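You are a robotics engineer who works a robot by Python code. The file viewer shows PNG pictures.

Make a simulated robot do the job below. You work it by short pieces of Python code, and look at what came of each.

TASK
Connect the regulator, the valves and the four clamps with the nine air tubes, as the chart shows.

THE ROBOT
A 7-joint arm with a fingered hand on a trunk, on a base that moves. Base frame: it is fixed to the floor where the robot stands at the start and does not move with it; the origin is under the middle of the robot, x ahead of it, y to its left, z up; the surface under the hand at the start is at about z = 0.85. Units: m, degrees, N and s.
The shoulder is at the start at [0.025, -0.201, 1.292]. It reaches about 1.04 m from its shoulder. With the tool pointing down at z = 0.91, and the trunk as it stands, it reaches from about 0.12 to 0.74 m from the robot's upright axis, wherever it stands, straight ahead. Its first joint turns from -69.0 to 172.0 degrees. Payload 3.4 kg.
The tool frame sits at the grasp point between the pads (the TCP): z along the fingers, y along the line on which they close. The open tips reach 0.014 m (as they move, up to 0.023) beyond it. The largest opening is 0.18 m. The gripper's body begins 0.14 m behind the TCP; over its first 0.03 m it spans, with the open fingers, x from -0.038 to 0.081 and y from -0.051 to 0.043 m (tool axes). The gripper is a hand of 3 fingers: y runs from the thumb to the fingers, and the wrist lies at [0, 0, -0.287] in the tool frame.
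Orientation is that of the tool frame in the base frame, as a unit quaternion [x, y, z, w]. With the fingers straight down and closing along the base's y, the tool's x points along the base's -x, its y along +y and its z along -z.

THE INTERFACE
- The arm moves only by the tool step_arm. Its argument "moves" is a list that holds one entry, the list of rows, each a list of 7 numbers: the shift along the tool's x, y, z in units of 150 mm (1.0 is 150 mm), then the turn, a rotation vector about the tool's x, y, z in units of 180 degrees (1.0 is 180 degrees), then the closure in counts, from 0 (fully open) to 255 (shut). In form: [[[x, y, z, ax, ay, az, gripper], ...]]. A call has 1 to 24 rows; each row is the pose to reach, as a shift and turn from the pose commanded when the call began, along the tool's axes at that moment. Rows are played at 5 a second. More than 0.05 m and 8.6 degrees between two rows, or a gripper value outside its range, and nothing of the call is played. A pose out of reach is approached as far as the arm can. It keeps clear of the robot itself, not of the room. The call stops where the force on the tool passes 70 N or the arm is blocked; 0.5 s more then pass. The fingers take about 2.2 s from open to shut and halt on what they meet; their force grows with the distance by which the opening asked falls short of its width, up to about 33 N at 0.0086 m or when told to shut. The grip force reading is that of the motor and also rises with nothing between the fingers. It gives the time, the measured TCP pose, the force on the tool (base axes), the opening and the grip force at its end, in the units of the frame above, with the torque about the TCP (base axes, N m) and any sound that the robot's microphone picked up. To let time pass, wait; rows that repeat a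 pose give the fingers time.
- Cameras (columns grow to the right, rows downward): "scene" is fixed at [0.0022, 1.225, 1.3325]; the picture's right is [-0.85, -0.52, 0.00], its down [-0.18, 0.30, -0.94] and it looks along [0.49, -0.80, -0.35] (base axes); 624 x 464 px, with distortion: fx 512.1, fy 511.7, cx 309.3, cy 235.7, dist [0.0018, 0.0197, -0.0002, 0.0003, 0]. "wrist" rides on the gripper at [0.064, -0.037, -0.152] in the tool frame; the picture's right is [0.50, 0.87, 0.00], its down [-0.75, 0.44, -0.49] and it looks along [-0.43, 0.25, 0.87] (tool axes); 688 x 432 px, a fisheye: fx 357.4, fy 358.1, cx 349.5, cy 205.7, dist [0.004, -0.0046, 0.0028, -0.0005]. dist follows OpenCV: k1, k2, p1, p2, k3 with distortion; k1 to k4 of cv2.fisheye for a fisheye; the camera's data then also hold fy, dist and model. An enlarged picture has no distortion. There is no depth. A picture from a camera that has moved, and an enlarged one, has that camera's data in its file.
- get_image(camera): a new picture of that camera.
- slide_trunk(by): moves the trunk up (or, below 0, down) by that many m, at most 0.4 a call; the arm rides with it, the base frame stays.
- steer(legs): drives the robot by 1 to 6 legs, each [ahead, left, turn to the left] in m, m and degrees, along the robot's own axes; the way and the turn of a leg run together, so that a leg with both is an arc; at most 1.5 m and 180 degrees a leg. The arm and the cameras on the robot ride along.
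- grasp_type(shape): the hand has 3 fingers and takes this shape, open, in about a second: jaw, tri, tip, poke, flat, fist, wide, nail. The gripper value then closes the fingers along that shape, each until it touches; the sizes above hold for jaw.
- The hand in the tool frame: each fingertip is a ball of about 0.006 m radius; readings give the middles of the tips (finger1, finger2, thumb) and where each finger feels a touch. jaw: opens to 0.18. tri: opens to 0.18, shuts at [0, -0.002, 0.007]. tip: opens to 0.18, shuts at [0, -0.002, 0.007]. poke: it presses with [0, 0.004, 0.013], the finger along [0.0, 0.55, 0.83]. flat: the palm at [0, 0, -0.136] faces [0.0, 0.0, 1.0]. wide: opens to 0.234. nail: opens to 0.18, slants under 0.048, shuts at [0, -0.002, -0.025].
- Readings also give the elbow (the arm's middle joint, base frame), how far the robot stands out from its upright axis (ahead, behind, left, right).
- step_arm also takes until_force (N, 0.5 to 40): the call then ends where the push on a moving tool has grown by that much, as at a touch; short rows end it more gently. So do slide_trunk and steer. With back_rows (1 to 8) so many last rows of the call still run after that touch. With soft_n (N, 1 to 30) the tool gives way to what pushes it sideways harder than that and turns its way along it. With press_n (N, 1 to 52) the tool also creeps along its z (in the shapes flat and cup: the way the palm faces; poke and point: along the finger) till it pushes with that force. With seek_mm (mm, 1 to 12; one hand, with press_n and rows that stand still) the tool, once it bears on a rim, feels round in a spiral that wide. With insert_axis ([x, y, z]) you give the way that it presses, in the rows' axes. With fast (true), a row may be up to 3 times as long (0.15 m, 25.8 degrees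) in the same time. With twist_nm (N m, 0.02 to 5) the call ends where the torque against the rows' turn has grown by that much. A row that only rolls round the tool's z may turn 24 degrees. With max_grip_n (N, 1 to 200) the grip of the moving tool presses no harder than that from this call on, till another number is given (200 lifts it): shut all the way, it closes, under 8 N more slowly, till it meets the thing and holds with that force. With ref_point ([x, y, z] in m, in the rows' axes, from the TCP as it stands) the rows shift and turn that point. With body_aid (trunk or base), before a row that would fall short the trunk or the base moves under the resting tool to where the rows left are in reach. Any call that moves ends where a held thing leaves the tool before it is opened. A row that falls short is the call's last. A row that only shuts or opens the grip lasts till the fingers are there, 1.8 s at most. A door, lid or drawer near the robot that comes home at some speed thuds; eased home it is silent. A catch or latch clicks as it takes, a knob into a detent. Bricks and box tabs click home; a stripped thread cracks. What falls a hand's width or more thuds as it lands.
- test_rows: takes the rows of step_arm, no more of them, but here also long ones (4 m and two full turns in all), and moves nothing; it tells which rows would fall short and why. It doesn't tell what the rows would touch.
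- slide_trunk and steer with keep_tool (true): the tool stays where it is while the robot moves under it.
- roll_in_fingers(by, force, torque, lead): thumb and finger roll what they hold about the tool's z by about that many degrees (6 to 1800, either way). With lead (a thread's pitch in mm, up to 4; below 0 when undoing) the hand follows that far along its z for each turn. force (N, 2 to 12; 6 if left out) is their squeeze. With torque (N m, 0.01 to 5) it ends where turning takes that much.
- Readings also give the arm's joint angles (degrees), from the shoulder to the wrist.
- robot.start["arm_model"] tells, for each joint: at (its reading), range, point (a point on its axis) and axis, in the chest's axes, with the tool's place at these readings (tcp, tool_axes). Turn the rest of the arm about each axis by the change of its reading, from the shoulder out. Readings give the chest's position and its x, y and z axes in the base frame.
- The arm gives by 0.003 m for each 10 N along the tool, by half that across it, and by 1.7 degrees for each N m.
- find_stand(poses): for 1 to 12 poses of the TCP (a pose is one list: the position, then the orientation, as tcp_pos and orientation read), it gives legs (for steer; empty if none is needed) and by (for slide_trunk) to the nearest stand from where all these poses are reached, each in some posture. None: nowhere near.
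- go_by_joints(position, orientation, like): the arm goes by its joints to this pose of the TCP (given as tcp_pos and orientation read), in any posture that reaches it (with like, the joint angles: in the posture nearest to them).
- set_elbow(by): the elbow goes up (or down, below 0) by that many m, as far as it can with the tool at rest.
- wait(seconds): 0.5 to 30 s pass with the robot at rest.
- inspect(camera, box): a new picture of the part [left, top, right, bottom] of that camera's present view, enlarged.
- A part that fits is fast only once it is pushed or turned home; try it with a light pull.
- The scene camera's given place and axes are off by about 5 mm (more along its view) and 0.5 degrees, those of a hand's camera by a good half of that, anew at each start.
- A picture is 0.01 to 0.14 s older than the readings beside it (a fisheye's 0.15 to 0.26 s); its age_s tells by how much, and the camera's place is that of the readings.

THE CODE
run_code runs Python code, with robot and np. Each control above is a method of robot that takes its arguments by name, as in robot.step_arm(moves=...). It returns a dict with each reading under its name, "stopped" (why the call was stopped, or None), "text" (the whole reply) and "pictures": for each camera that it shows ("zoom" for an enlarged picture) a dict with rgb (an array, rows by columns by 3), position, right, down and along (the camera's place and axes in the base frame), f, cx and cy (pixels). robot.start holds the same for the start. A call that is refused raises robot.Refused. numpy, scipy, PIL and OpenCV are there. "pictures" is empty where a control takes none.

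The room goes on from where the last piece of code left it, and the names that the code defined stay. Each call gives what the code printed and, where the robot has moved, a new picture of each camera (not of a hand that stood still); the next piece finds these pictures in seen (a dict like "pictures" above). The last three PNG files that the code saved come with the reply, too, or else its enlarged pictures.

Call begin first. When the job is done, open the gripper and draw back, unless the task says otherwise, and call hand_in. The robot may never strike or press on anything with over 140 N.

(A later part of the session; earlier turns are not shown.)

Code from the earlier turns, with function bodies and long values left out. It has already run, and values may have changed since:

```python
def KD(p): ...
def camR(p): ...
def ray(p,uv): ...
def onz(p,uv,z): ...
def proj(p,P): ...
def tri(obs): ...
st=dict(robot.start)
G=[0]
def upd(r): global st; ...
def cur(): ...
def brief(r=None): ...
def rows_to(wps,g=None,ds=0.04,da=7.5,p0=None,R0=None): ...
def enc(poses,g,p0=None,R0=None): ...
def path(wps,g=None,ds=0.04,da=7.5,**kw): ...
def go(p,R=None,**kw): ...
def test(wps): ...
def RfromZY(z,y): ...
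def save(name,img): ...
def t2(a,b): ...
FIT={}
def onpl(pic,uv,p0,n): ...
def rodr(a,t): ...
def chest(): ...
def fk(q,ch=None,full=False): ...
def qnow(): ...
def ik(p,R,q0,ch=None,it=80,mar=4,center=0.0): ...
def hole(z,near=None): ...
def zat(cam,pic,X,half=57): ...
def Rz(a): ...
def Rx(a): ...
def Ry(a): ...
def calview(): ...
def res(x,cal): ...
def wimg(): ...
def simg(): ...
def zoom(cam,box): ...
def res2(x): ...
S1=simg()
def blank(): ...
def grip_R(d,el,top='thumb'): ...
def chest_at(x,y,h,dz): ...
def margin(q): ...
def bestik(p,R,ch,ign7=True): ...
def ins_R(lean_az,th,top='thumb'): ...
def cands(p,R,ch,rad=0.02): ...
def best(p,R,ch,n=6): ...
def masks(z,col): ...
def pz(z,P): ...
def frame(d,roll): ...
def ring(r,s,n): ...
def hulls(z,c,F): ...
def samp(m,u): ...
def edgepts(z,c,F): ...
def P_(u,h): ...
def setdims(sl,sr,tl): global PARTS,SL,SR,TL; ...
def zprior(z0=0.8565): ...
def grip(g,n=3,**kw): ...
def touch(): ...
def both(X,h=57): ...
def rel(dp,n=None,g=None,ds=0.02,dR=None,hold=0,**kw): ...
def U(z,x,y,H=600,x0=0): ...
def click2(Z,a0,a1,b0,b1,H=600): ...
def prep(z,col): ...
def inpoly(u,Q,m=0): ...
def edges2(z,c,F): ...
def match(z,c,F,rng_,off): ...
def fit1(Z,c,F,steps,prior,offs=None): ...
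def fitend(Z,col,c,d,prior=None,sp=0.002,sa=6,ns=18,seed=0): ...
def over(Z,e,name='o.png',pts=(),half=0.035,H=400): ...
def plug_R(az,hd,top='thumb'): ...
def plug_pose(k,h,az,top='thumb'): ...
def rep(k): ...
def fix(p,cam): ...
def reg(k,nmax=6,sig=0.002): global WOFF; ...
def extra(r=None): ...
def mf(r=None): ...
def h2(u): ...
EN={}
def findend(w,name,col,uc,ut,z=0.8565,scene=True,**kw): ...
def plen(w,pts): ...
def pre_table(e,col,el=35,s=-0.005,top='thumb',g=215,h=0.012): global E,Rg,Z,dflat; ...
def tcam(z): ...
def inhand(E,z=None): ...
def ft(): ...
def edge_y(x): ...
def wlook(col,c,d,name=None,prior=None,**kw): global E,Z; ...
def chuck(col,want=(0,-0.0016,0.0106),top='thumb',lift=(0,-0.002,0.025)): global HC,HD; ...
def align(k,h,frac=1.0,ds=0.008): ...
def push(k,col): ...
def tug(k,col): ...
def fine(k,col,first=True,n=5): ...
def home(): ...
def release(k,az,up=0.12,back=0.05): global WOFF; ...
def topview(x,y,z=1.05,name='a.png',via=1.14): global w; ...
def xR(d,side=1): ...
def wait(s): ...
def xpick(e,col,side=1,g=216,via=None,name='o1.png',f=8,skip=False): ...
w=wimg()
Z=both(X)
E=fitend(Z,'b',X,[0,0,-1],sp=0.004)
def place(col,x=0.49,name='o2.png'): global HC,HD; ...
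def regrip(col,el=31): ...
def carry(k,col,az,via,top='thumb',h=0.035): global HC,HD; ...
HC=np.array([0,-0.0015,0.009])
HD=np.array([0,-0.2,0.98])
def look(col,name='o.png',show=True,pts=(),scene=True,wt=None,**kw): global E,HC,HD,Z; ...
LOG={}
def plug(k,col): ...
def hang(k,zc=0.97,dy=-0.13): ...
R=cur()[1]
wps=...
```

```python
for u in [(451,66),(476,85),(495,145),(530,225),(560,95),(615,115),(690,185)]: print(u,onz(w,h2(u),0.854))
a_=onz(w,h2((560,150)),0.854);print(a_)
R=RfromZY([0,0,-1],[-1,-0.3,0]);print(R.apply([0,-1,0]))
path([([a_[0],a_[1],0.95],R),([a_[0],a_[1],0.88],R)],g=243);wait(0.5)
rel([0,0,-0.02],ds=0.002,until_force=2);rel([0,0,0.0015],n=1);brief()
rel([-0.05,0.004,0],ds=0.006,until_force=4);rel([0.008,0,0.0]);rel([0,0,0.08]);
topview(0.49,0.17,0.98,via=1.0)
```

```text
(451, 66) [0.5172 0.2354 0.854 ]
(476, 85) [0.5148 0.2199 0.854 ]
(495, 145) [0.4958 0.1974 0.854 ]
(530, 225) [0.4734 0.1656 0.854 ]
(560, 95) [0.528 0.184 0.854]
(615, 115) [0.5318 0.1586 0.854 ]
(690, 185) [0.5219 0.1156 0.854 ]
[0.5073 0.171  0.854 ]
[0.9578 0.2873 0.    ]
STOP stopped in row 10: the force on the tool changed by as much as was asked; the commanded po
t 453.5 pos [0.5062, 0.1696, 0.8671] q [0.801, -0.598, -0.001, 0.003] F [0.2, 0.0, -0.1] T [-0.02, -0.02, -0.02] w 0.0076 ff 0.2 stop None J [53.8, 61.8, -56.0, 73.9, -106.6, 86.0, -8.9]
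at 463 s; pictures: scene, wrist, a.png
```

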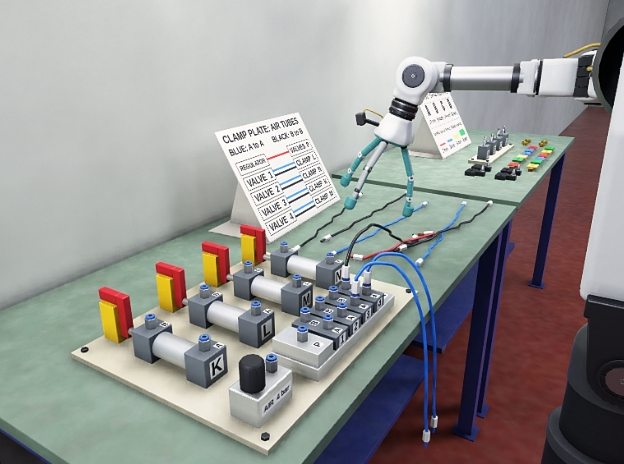

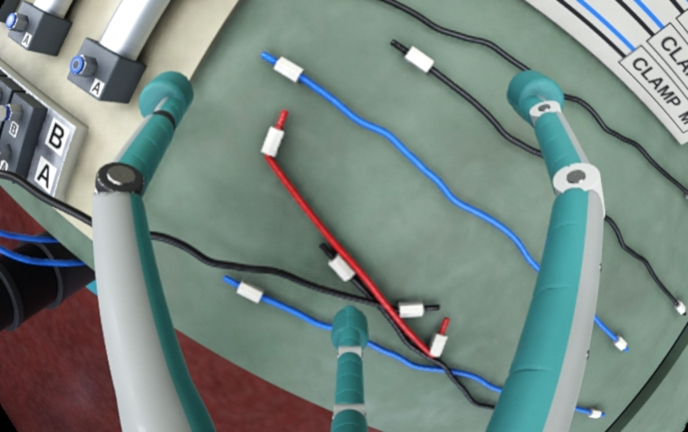

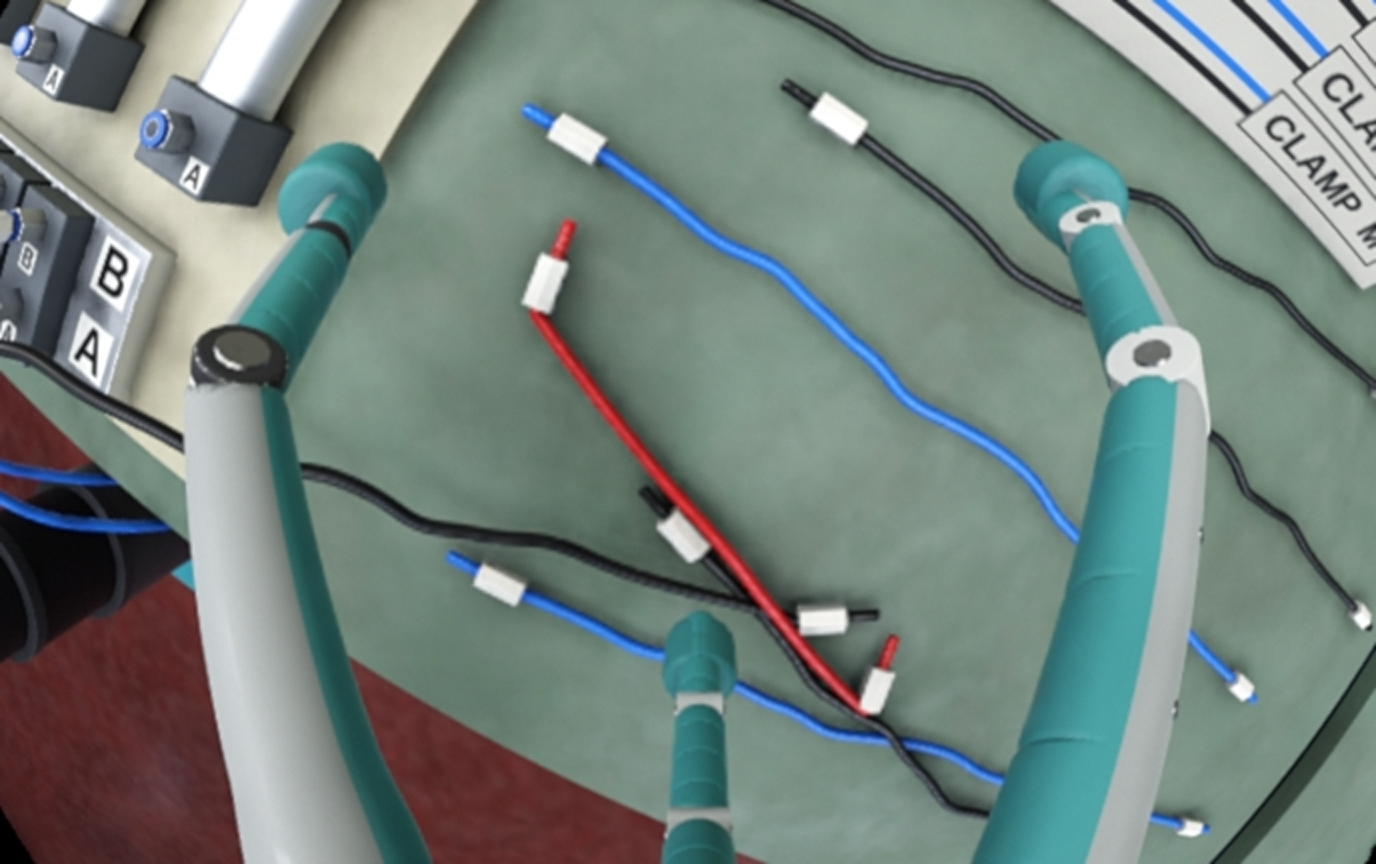

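```python
def npick(e,col,side=1,g=214,via=1.0,name='o1.png',f=5,off=0.0):
    R=xR(e['d'],side);c=e['c'].copy();p0,R0=cur()
    upd(robot.grasp_type(shape='nail'));G[0]=0;grip(g,2)
    path([([c[0],c[1],via],R),([c[0],c[1],c[2]+0.03],R)]);go(c+[0,0,0.003],R,ds=0.02);wait(0.5)
    wlook(col,e['c'],e['d'],name,prior=lambda c_,d:np.array([(c_[2]-e['c'][2])*3,(d[2]-e['d'][2])*0.002]));p,R=tcam(Z[0]);inhand(E)
    dp=(E['c']+off*E['d']-R.apply([0,-0.003,0])-p)*[1,1,0];dR=xR(E['d'],side)*R.inv()
    rel(dp+[0,0,-0.012],dR=dR);rel([0,0,-0.024],ds=0.0015,until_force=2);print('touch at',tcam(wimg())[0][2]+0.025)
    grip(g,3,press_n=3);grip(252,6,max_grip_n=f,press_n=3);ft();rel([0,0,0.03],ds=0.006,hold=1);ft()
    return 'touch' in st['text']
im=findend(w,'r','r',h2((546,283)),h2((570,221)),scene=False,z=0.8575)
for sd in(1,-1): print(sd,xR(EN['r']['d'],sd).apply([0,-1,0]))
print(npick(EN['r'],'r',side=-1))
w=wimg();p,R=tcam(w);z=zat('wrist',w,p+R.apply([0,0,-0.025]));z2_=zat('scene',S1,p+R.apply([0,0,-0.025]),52);over([z,z2_],None)
```

```text
r [0.4767 0.235  0.858 ] [ 0.9868  0.1572 -0.039 ] [156] [0. 0.]
1 [-0.1573  0.9875  0.    ]
-1 [ 0.1573 -0.9875  0.    ]
in hand c [ 0.0014 -0.0014  0.0042] d [-1.     -0.0064 -0.0019] theta 90.1 n [146]
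STOP stopped in row 14: the force on the tool changed by as much as was asked; the commanded po
touch at 0.8584707387035079
g 252 w 0.0141 ff 5.5 F [-0.05, -0.95, 2.47] tips [[11, 7, -26], [-8, 5, -27], [0, -14, -26]] ['touch: [[0.0084, 0.004, -0.0244], [-0.0066, 0.0017, -0.0236], [-0.001, -0.011, -0.0232]]']
g 252 w 0.013 ff 4.9 F [0.6, -1.0, -0.2] tips [[8, 5, -27], [-8, 6, -26], [0, -13, -25]] ['touch: [[0.0063, 0.0023, -0.0255], [-0.006, 0.0026, -0.0221], [-0.0011, -0.0101, -0.0236]]']
True
at 483 s; pictures: scene, wrist, tmp.png, o1.png, o.png
```

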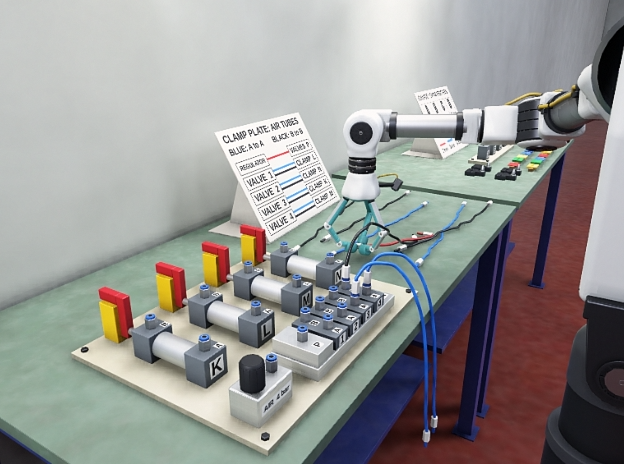

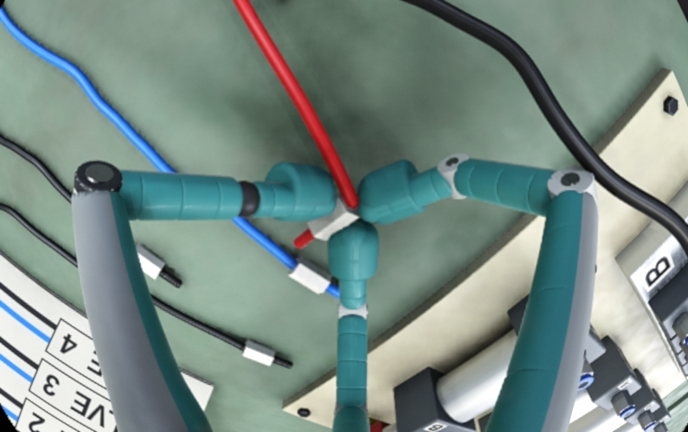

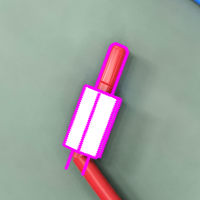

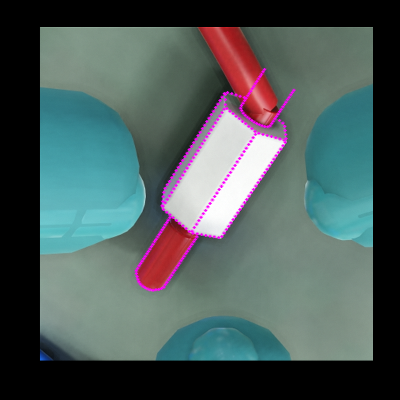

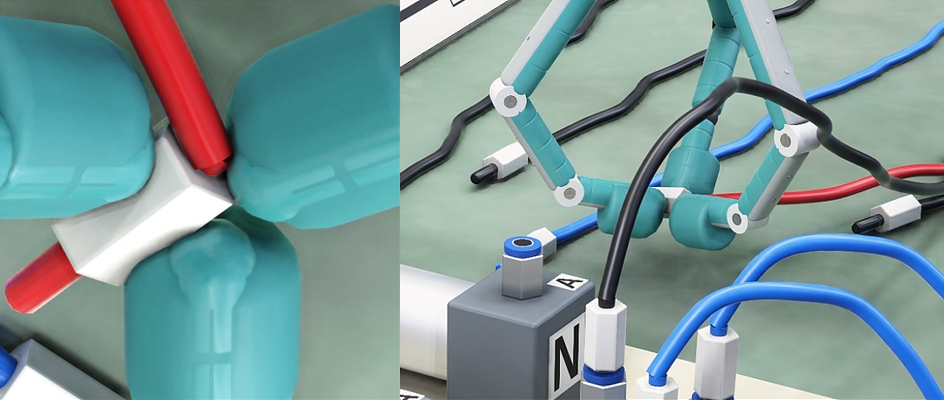

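```python
R=cur()[1]
wps=[([0.48,0.2,0.93],R),([0.47,0.08,1.0],R),([0.465,-0.03,0.99],R)];print(test(wps)[:200]);path(wps,ds=0.025);ft()
r=upd(robot.steer(legs=[[0,-0.28,0]]));brief();ft();print(st['robot x, y, heading'])
p,R=cur();go([0.45,p[1],0.865],R,ds=0.02);rel([0,0,-0.03],ds=0.002,until_force=2);grip(205,4);rel([0,0,0.1]);upd(robot.grasp_type(shape='tri'));G[0]=0
r=upd(robot.steer(legs=[[0,0.26,0]]));topview(0.47,0.08,1.0,via=1.02);print(st['robot x, y, heading'])
```

```text
every row is in reach
fingertips at the last pose, as now bent (base frame): [[0.458, -0.026, 1.015], [0.473, -0.024, 1.015], [0.468, -0.044, 1.014]]
g 252 w 0.0125 ff 5.4 F [0.0, -0.1, 0.0] tips [[8, 5, -27], [-8, 6, -26], [0, -13, -25]] ['touch: [[0.0057, 0.0021, -0.0252], [-0.0067, 0.0022, -0.0218], [0.0, -0.0101, -0.0243]]']
t 489.6 pos [0.4636, -0.3254, 0.9823] q [-0.073, 0.997, 0.005, -0.002] F [0.2, 0.2, -0.7] T [-0.02, -0.02, -0.01] w 0.0125 ff 4.7 stop None J [59.6, 71.1, -44.2, 55.6, -107.5, 97.4, 60.9]
g 252 w 0.0125 ff 4.7 F [0.2, 0.2, -0.7] tips [[8, 5, -27], [-8, 6, -26], [0, -13, -25]] ['touch: [[0.0045, 0.0028, -0.0244], [-0.0063, 0.0014, -0.0219], [0.0009, -0.0098, -0.0236]]']
[-0.0374, 0.3449, -0.5]
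[-0.0408, 0.5998, -0.2]
at 512 s; pictures: scene, wrist, a.png
```

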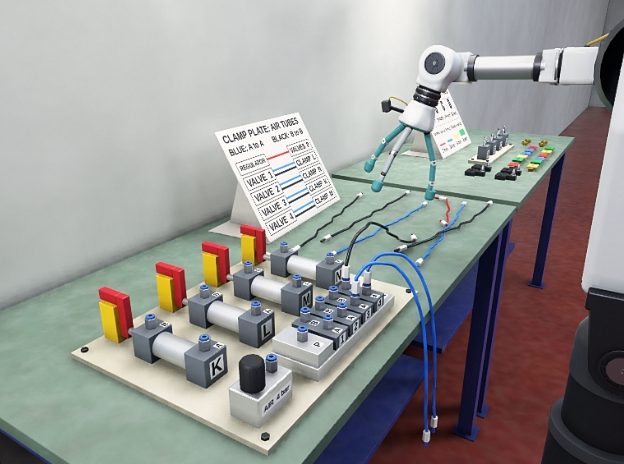

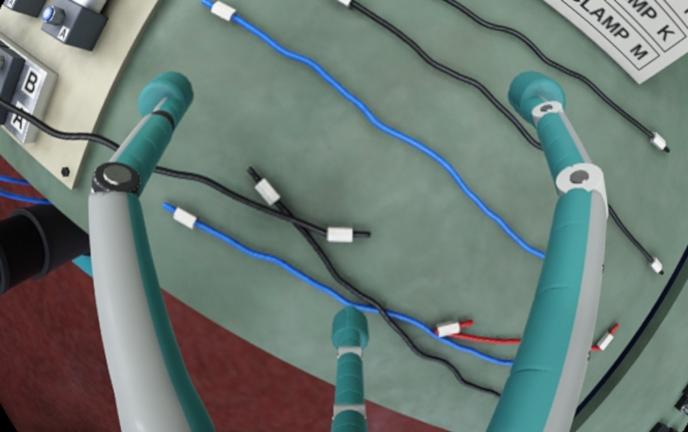

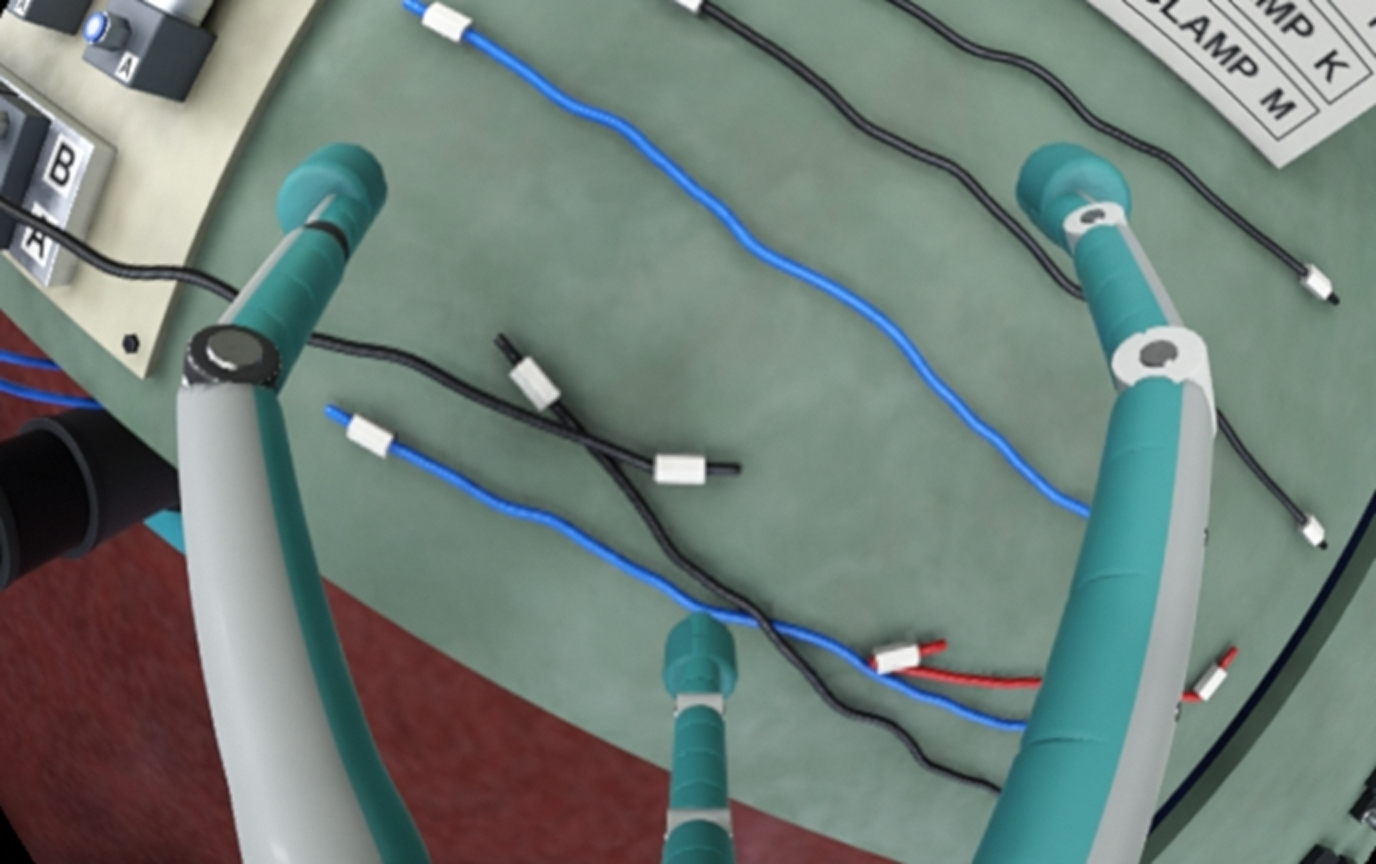

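```python
def xpick(e,col,side=1,g=217,via=1.0,name='o1.png',f=5):
    R=xR(e['d'],side);c=e['c'].copy()
    path([([c[0],c[1],via],R),([c[0],c[1],c[2]+0.05],R)],g=g);go(c+[0,0,0.028],R,ds=0.02);wait(0.5)
    wlook(col,e['c'],e['d'],name,prior=lambda c_,d:np.array([(c_[2]-e['c'][2])*3,(d[2]-e['d'][2])*0.002]));p,R=tcam(Z[0]);inhand(E)
    dp=(E['c']-R.apply([0,-0.003,0])-p)*[1,1,0];dR=xR(E['d'],side)*R.inv()
    rel(dp+[0,0,-0.010],dR=dR);rel([0,0,-0.02],ds=0.0015,until_force=2)
    grip(g,3,press_n=3);print('down at',round(tcam(wimg())[0][2],4));grip(252,6,max_grip_n=f,press_n=3);ft();r=rel([0,0,0.03],ds=0.006,hold=1);ft()
    return 'touch' in st['text'] and not r['stopped']
def hang(k,zc=0.97,dy=-0.13):
    p,R=cur();f=FIT[k]
    wps=[([p[0],p[1],zc],R),([0.36,min(p[1],f[1]-0.3),zc],R),([0.20,f[1]-0.3,zc-0.04],R),([0.16,f[1]+dy-0.08,0.85],R),([0.16,f[1]+dy,0.72],R)]
    t=test(wps)
    if not t.startswith('every'): print(t[:200])
    r=path(wps,ds=0.025);ft()
    if r['stopped']: return False
    grip(185,4);wait(0.7);rel([-0.02,-0.06,0.03],ds=0.02);path([([0.14,0.16,0.88],R),([0.25,0.1,1.06],R)]);return True
im=findend(w,'t','k',h2((680,469)),h2((740,468)),scene=False,z=0.8575)
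for sd in(1,-1): print(sd,xR(EN['t']['d'],sd).apply([0,-1,0]))
if xpick(EN['t'],'k',side=1):
    if hang('4B',zc=0.94,dy=-0.17): topview(0.47,0.12,1.02,via=1.06)
```

```text
t [0.412  0.0537 0.8573] [ 0.4965 -0.8673  0.0356] [124] [0. 0.]
1 [0.8679 0.4968 0.    ]
-1 [-0.8679 -0.4968  0.    ]
in hand c [0.0003 0.0007 0.0291] d [ 0.9999 -0.006   0.0153] theta 89.1 n [113]
STOP stopped in row 8: the force on the tool changed by as much as was asked; the commanded pos
down at 0.8675
g 252 w 0.0108 ff 5.2 F [-0.22, 0.4, 3.62] tips [[7, 7, 6], [-7, 6, 6], [0, -12, 8]] ['touch: [[0.0058, 0.0029, 0.009], [-0.007, 0.0028, 0.0093], [0.0002, -0.0092, 0.0099]]']
g 252 w 0.0098 ff 4.7 F [-1.0, 0.0, 0.8] tips [[7, 7, 6], [-6, 6, 6], [0, -12, 7]] ['touch: [[0.0061, 0.0028, 0.0103], [-0.0052, 0.0034, 0.0089], [0.0, -0.008, 0.0096]]']
g 252 w 0.0097 ff 4.5 F [0.0, 0.1, -1.0] tips [[7, 7, 6], [-6, 6, 6], [0, -10, 7]] ['touch: [[0.0067, 0.0035, 0.0107], [-0.0053, 0.0049, 0.0095], [-0.0008, -0.008, 0.0088]]']
at 542 s; pictures: scene, wrist, tmp.png, o1.png, a.png
```

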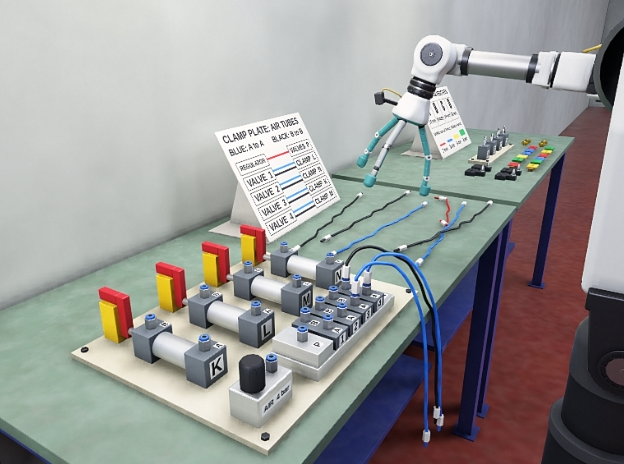

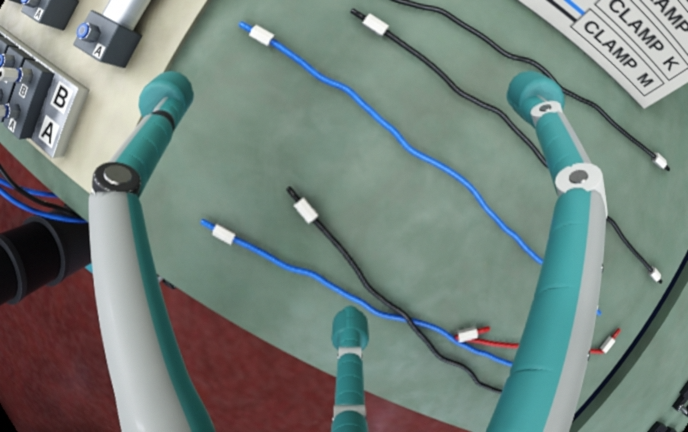

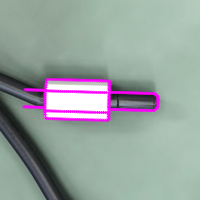

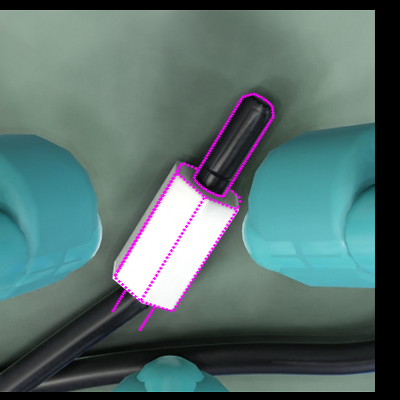

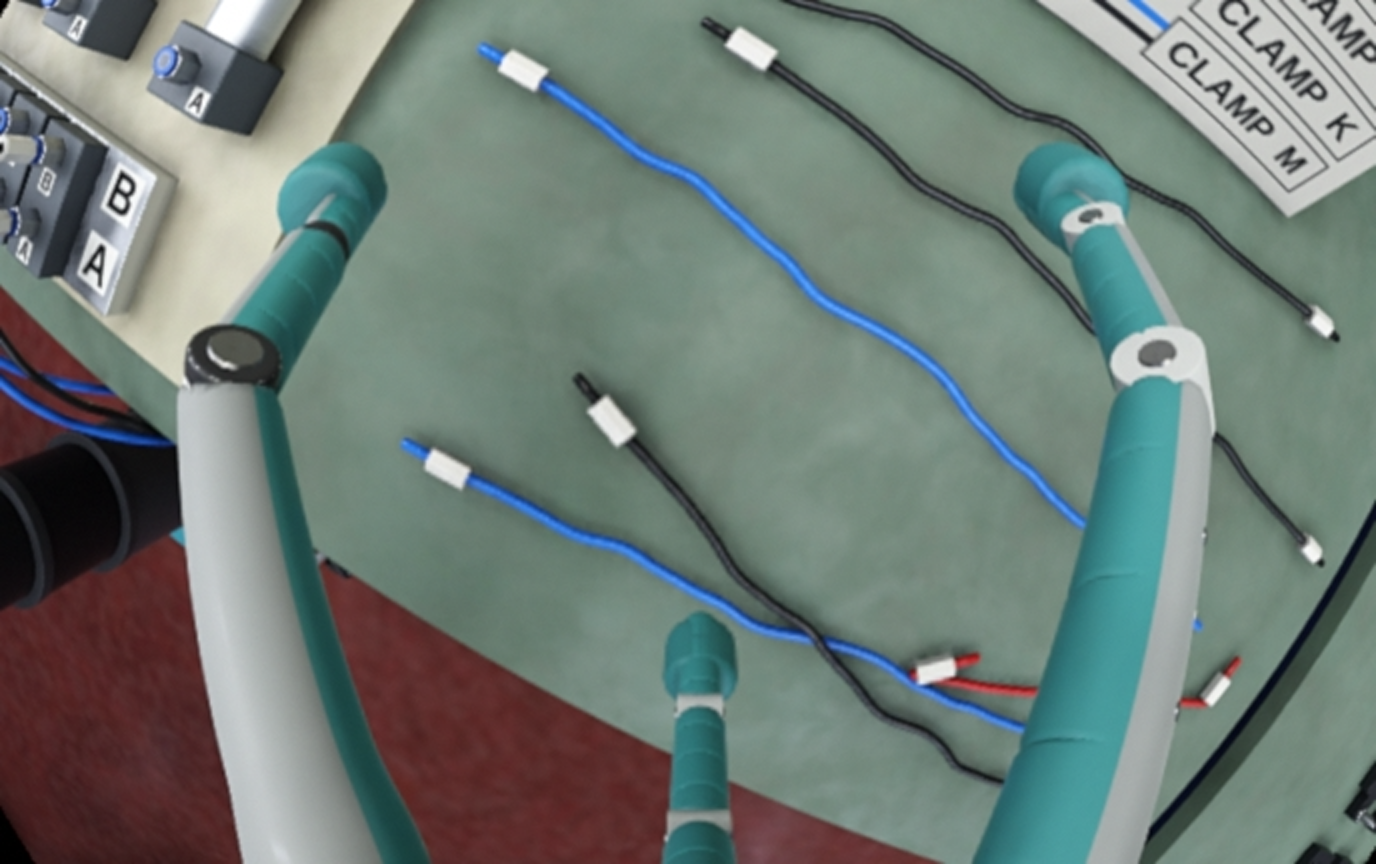

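```python
def ypick(e,col,el=35,via=1.0):
    global HC,HD
    d=e['d']*[1,1,0];d/=np.linalg.norm(d);R0=grip_R(d,el);pin=e['c']-0.004*d;pin[2]=0.8565;pf=pin-R0.apply([0,0.0099,0.007])
    wps=[([pf[0],pf[1],via],R0),(pf+[0,0,0.05],R0)];t=test(wps+[(pf,R0)])
    if not t.startswith('every'): print(t[:300]);return False
    path(wps,g=215);go(pf+[0,0,0.015],R0,ds=0.02);wait(0.5)
    wlook(col,e['c'],e['d'],'o1.png',prior=lambda c,d_:np.array([(c[2]-0.857)*3,d_[2]*0.002]));p,R=tcam(Z[0]);inhand(E)
    dp=(E['c']-0.005*d-R0.apply([0,0.0099,0.007])-p)*[1,1,0]
    rel(dp+[0,0,-0.005]);rel([0,0,-0.016],ds=0.001,until_force=2)
    v=R0.apply([0,1,0]);rel(v*0.0038,n=6,g=236,hold=2,max_grip_n=6);rel(v*0.0008,n=2,g=250,hold=3)
    r=rel([0,0,0.025],ds=0.004,hold=1);ft();HC=np.array([0,0.004,0.011]);HD=np.array([0,-0.66,0.75])
    return 'touch' in st['text'] and not r['stopped']
def yplace(col,x=0.47,el=33):
    global HC,HD
    tgt=np.array([x,edge_y(x)-0.0045,0.8665]);Rg=grip_R([0,1,0],el)
    r=go(tgt+[0,0,0.018]-Rg.apply(HC),Rg,ds=0.012,da=4);wait(0.5)
    if r['stopped'] or 'touch' not in st['text']: return False
    w=wimg();p,R=tcam(w);wlook(col,p+R.apply(HC),R.apply(HD),'o2.png',prior=lambda c,d:np.cross(p+R.apply([0,0.0043,0.0112])-c,d)*2);HC,HD=inhand(E)
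    rel(tgt-E['c'],ds=0.004,hold=2);grip(212,4);wait(0.5)
    wlook(col,tgt,np.array([0,1,0.12]),'o2.png',prior=lambda c,d:np.array([(c[2]-0.867)*3]));inhand(E);print('rests',E['c']-tgt,E['d'])
    return E['n'][0]>90 and np.linalg.norm(E['c']-tgt)<0.004 and abs(E['d'][0])<0.25 and E['d'][2]<0.25
def chuck(col,want=(0,-0.0016,0.0098),lift=(0,-0.002,0.025)):
    global HC,HD
    p,R=tcam(Z[0]);want=np.array(want);yb=(E['c']+R.apply(np.array([0,0.005,0.007])-want))[1];ov=max(0,yb+0.0062-edge_y(E['c'][0]))
    dp=E['c']-R.apply(want)-p-[0,ov,0]
    rel(dp,ds=0.002,until_force=3)
    grip(232,4,max_grip_n=15);grip(250,3);ft()
    r=rel(lift,ds=0.005,hold=1);grip(255,3,max_grip_n=28);ft()
    HC=np.array([0,-0.0015,0.0095]);HD=np.array([0,-0.28,0.96]);look(col,sa=7,scene=False)
    t=np.array(st['fingertips']);return (not r['stopped']) and 'touch' in st['text'] and t[:2,1].mean()-t[2,1]>0.011
im=findend(w,'k1','k',h2((611,420)),h2((577,376)),scene=False,z=0.8575)
ok=ypick(EN['k1'],'k') and yplace('k') and chuck('k');print(ok)
```

```text
k1 [0.4125 0.1315 0.8577] [ 0.3395  0.9404 -0.0195] [146] [0. 0.]
in hand c [0.0023 0.021  0.0163] d [ 0.0114 -0.5795  0.8149] theta 35.4 n [92]
STOP stopped in row 13: the force on the tool changed by as much as was asked; the commanded po
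g 250 w 0.0086 ff 5.8 F [-0.1, -0.1, -0.4] tips [[8, 4, 6], [-9, 3, 6], [1, -5, 4]] ['touch: [[0.0048, 0.0042, 0.0103], [-0.0057, 0.0037, 0.0098], [0.0002, -0.0004, 0.0074]]']
in hand c [0.     0.0037 0.0118] d [-0.0226 -0.6728  0.7395] theta 42.3 n [40]
in hand c [0.001  0.0031 0.0125] d [ 0.0791 -0.647   0.7584] theta 40.7 n [121]
rests [0.0007 0.0001 0.0005] [0.0905 0.9873 0.1309]
g 250 w 0.0116 ff 14.6 F [-0.18, 0.72, 1.01] tips [[9, 4, 6], [-8, 5, 7], [0, -9, 5]] ['touch: [[0.0057, 0.0043, 0.0059], [-0.0068, 0.0043, 0.0059], [-0.0005, -0.007, 0.0075]]']
g 255 w 0.0122 ff 27.9 F [-0.17, -0.05, -0.15] tips [[8, 6, 6], [-8, 6, 6], [0, -7, 5]] ['touch: [[0.0047, 0.0039, 0.0051], [-0.0062, 0.0053, 0.0064], [-0.0002, -0.0044, 0.0055]]']
in hand c [0.0001 0.0005 0.0083] d [ 0.017  -0.3793  0.9251] theta 22.3 n [60]
True
at 571 s; pictures: scene, wrist, o1.png, o2.png, o.png
```

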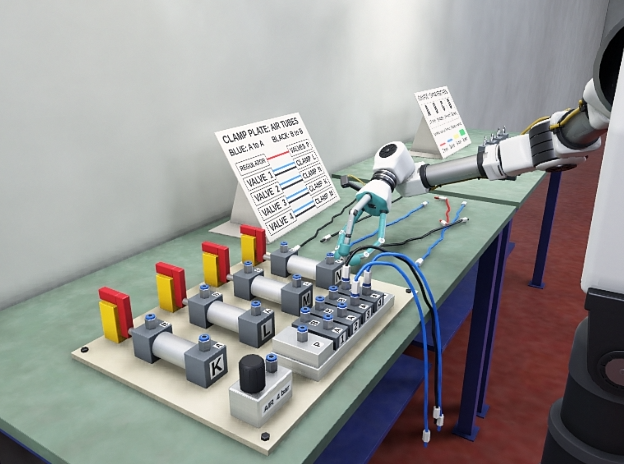

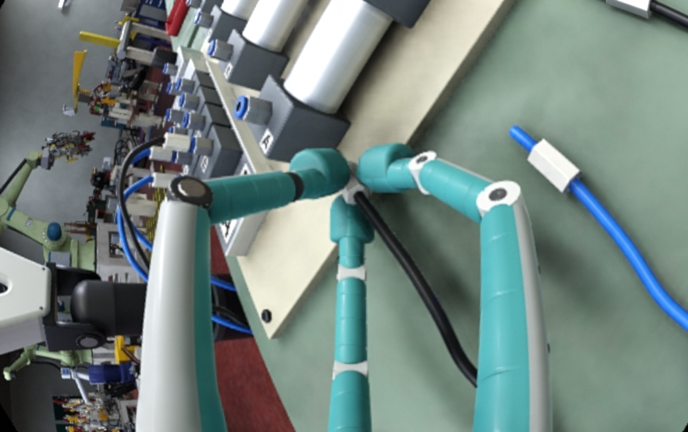

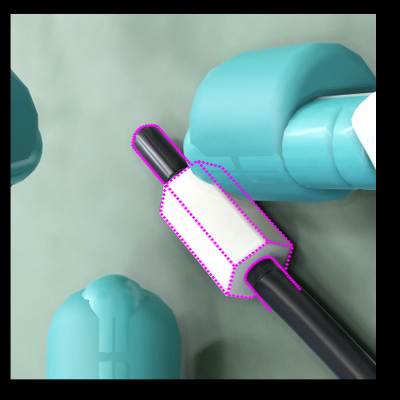

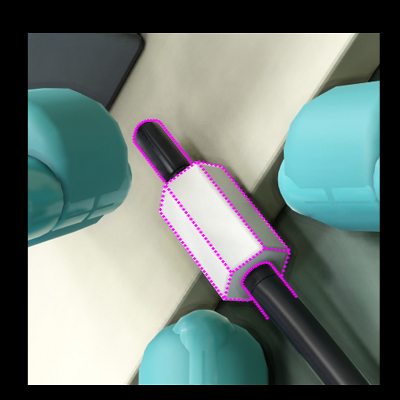

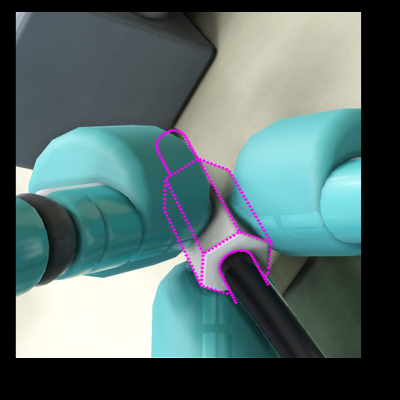

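```python
def todo(k,col,az,via=None,top='thumb'):
    via=via or [(cur()[0]+[0,0.015,0.08],grip_R([0,1,0],45)),([0.45,0.45,1.06],grip_R([0,1,0],80))]
    return carry(k,col,az,via,top) and (wait(2) is not None) and (look(col,show=False,sp=0.001,sa=4,ns=12) is not None) and fine(k,col) and min(E['n'])>22 and plug(k,col)
ok=todo('3B','k',90);print(ok)
if ok: release('3B',90);topview(0.47,0.16,1.03)
```

```text
t 578.3 pos [0.3873, 0.5235, 0.9953] q [0.981, -0.001, -0.008, 0.193] F [0.1, -0.7, -0.4] T [0.01, 0.02, -0.02] w 0.0115 ff 28.0 stop None J [99.0, 21.0, -105.6, 101.1, -88.4, 98.4, -11.4]
g 255 w 0.0115 ff 28.0 F [0.05, 0.31, -0.37] tips [[7, 7, 6], [-8, 6, 6], [-1, -8, 5]] ['touch: [[0.006, 0.0049, 0.0061], [-0.0069, 0.005, 0.0064], [0.0002, -0.0043, 0.0065]]']
reg ['3B', '2B', '2A', 'MA', '1B', '1A'] WOFF [-1.2 -2.5  0.2] res [0.0, 0.1, 0.2, 0.2, 0.1, 0.1]
in hand c [-0.0002  0.0002  0.0098] d [ 0.039  -0.2619  0.9643] theta 15.4 n [47, 56]
tip-hole mm [ 0.  -3.8 34.7] tilt [ 1.4 -7. ] offs [-0.  0.  0.  0.]
in hand c [-0.0001  0.0001  0.0098] d [ 0.0353 -0.2612  0.9646] theta 15.3 n [49, 54]
reg ['2B', 'MA', '1B', '1A', 'NA'] WOFF [-0.6 -0.9  1.2] res [0.1, 0.1, 0.1, 0.1, 0.3]
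in hand c [-0.0002 -0.0002  0.0098] d [ 0.0145 -0.2566  0.9664] theta 14.9 n [42, 51]
tip-hole mm [-1.3  0.3  9.5] tilt [-1.3 -0.6] offs [ 0.   0.2 -0.2  0.2]
reg ['2B', 'MA', '1B', '1A', 'NA'] WOFF [-0.5 -1.3  1.9] res [0.1, 0.1, 0.0, 0.2, 0.3]
in hand c [-0.0003 -0.0002  0.01  ] d [ 0.0116 -0.2577  0.9662] theta 14.9 n [48, 61]
tip-hole mm [-0.1  0.5  4. ] tilt [-0.1  0. ] offs [ 0.   0.2 -0.1  0.1]
mouth [0.04, 0.01, 5.78]
RIM?
False
at 584 s; pictures: scene, wrist, o.png, o1.png
```

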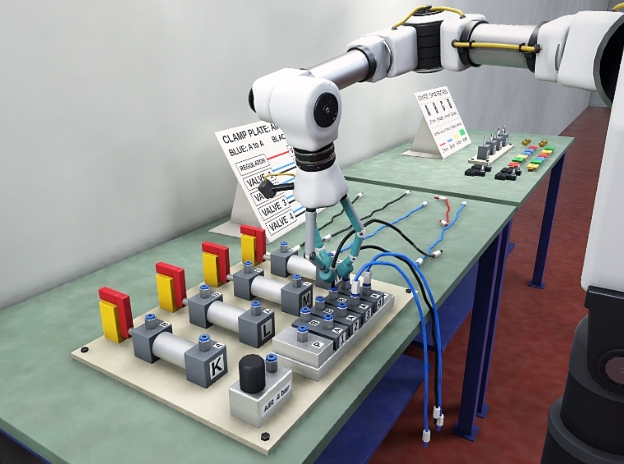

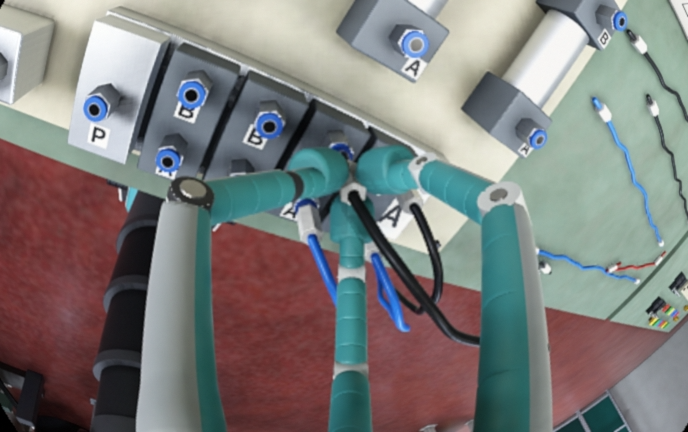

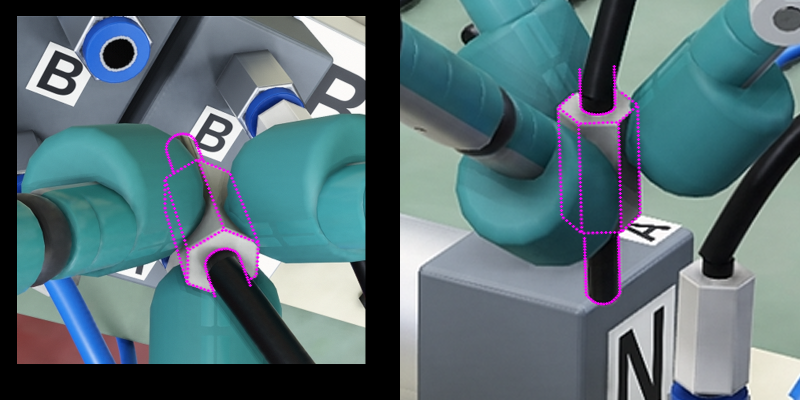

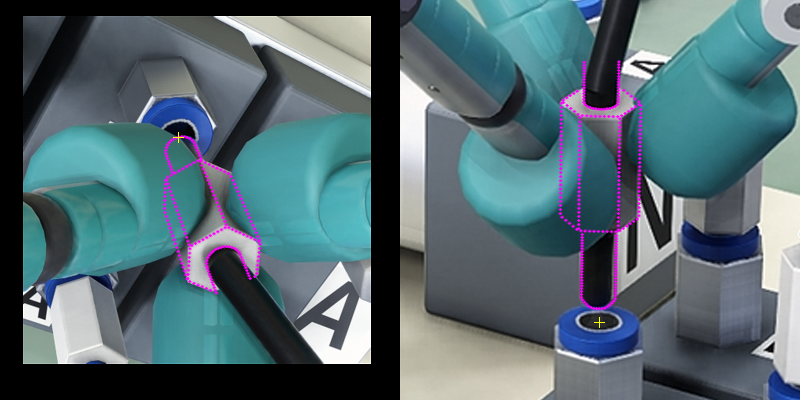

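```python
look('k','o2.png',pts=[FIT['3B']],sp=0.001,sa=4,ns=15);rep('3B');ft()
rel([0,0,0.006],n=2,hold=2);reg('3B');look('k',pts=[FIT['3B']],sp=0.001,sa=4,ns=15);rep('3B')
```

```text
in hand c [-0.0006 -0.0003  0.0097] d [ 0.0335 -0.2292  0.9728] theta 13.4 n [42, 49]
tip-hole mm [0.1 0.6 0. ] tilt [ 1.3 -1.6] offs [ 0.1  0.2 -0.2  0.3]
g 255 w 0.0122 ff 33.5 F [0.04, 0.01, 5.78] tips [[7, 6, 4], [-8, 6, 6], [-1, -8, 5]] ['touch: [[0.0045, 0.0038, 0.0052], [-0.0057, 0.0051, 0.0053], [-0.0006, -0.005, 0.006]]']
reg ['2B', 'MA', '1B', '1A', 'NA'] WOFF [-0.1 -2.8  0. ] res [0.1, 0.2, 0.1, 0.4, 0.3]
in hand c [-0.0002 -0.0003  0.009 ] d [ 0.0328 -0.216   0.9759] theta 12.6 n [43, 60]
tip-hole mm [ 0.9 -1.2  3.1] tilt [ 1.1 -2.4] offs [-0.1 -0.  -0.  -0. ]
at 585 s; pictures: scene, wrist, o2.png, o.png
```

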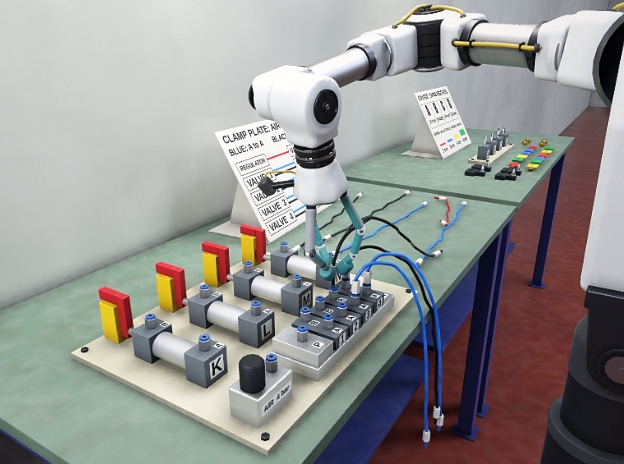

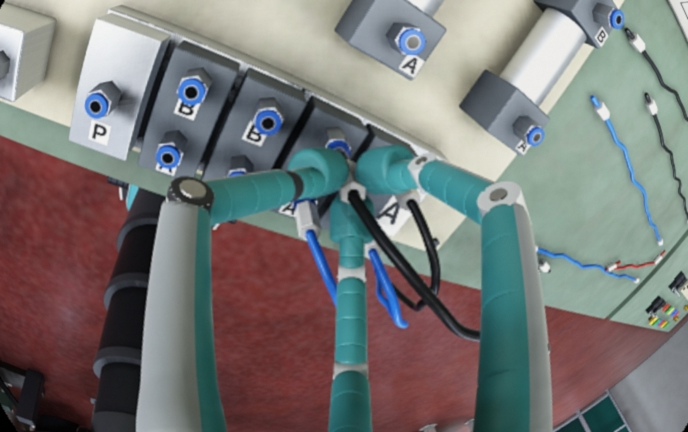

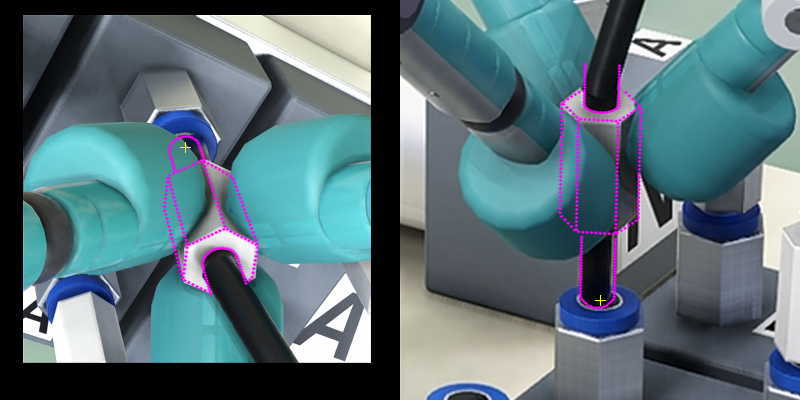

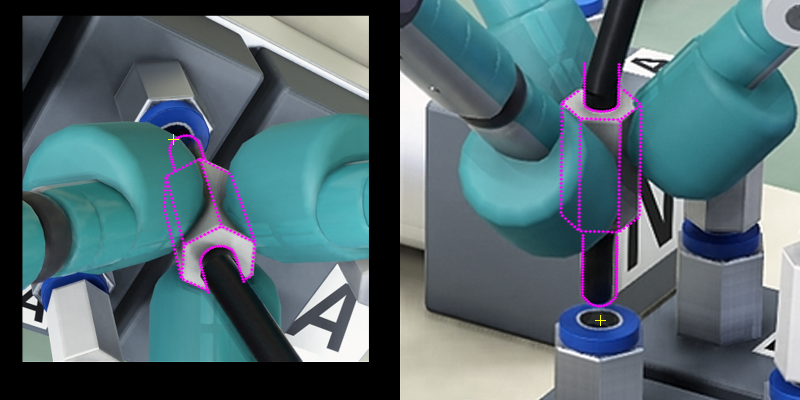

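```python
def fine(k,col,first=True,n=5,h=0.003):
    if first: align(k,0.010);reg(k);look(col,show=False,sp=0.001,sa=3,ns=9);rep(k)
    for i in range(n):
        align(k,h);reg(k);look(col,'o1.png',pts=[FIT[k]],sp=0.001,sa=3,ns=9);rep(k)
        if np.linalg.norm((E['tip']-FIT[k])[:2])<0.0006 and np.linalg.norm(E['d'][:2])<0.035: return True
    return np.linalg.norm((E['tip']-FIT[k])[:2])<0.001 and np.linalg.norm(E['d'][:2])<0.05
def plug(k,col):
    for tr in range(3):
        h=(E['tip']-FIT[k])[2];snap=False
        rel([0,0,-h-0.003],n=3,hold=2);print('mouth',mf())
        if mf()[2]<3.5: break
        print('RIM');rel([0,0,0.0065],n=2,hold=2);reg(k);look(col,show=False,sp=0.001,sa=3,ns=12);rep(k)
        if tr==2 or not fine(k,col,False): return False
    tot=0.003
    for i in range(14):
        r=rel([0,0,-0.002],n=1,hold=2);tot+=0.002;print(round(tot*1000),mf()[2],*extra(),end=' | ')
        if r['stopped']:return False
        if 'snap' in r['text']: snap=True;break
        if mf()[2]>16 or (tot<0.009 and mf()[2]>7):break
    if not snap: look(col,'o2.png',pts=[FIT[k]],sp=0.001,sa=3,ns=9);rep(k);ft();return False
    home();z0=tcam(wimg())[0][2];rel([0,0,mf()[2]*0.00038+0.001],n=3,hold=2)
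    for i in range(8):
        if mf()[2]<-3.5:break
        rel([0,0,0.0012],n=1,hold=2)
    f=mf();z1=tcam(wimg())[0][2];print('pull',f,extra(),'hand rose',round((z1-z0)*1000,1));LOG[k]=(col,f[2]);ok=f[2]<-3.5
    rel([0,0,f[2]*0.0004-0.002],n=1,hold=2);return ok
def todo(k,col,az,via=None,top='thumb'):
    grip(255,1,max_grip_n=33)
    via=via or [(cur()[0]+[0,0.015,0.08],grip_R([0,1,0],45)),([0.45,0.45,1.06],grip_R([0,1,0],80))]
    return carry(k,col,az,via,top) and (wait(2) is not None) and (look(col,show=False,sp=0.001,sa=4,ns=12) is not None) and fine(k,col) and min(E['n'])>22 and plug(k,col)
ok=fine('3B','k',False) and plug('3B','k');print(ok)
if ok: release('3B',90);topview(0.47,0.16,1.03)
```

```text
reg ['2B', 'MA', '1B', '1A', 'NA'] WOFF [ 0.4 -2.9  1.1] res [0.1, 0.1, 0.0, 0.2, 0.6]
in hand c [-0.0001 -0.0005  0.0095] d [ 0.0349 -0.2156  0.9759] theta 12.6 n [44, 53]
tip-hole mm [ 0.4 -0.2  2.7] tilt [0.3 0.1] offs [-0.1  0.  -0.1 -0. ]
mouth [-0.18, 0.19, -0.15]
5 2.56 | 7 3.82 | 9 2.81 | 11 5.16 | 13 7.82 | 15 10.32 | 17 8.01 heard: snap | home [0.06, -0.42, 11.73]
pull [-1.69, 1.28, -4.88] [] hand rose 1.9
True
at 609 s; pictures: scene, wrist, o1.png, a.png
```

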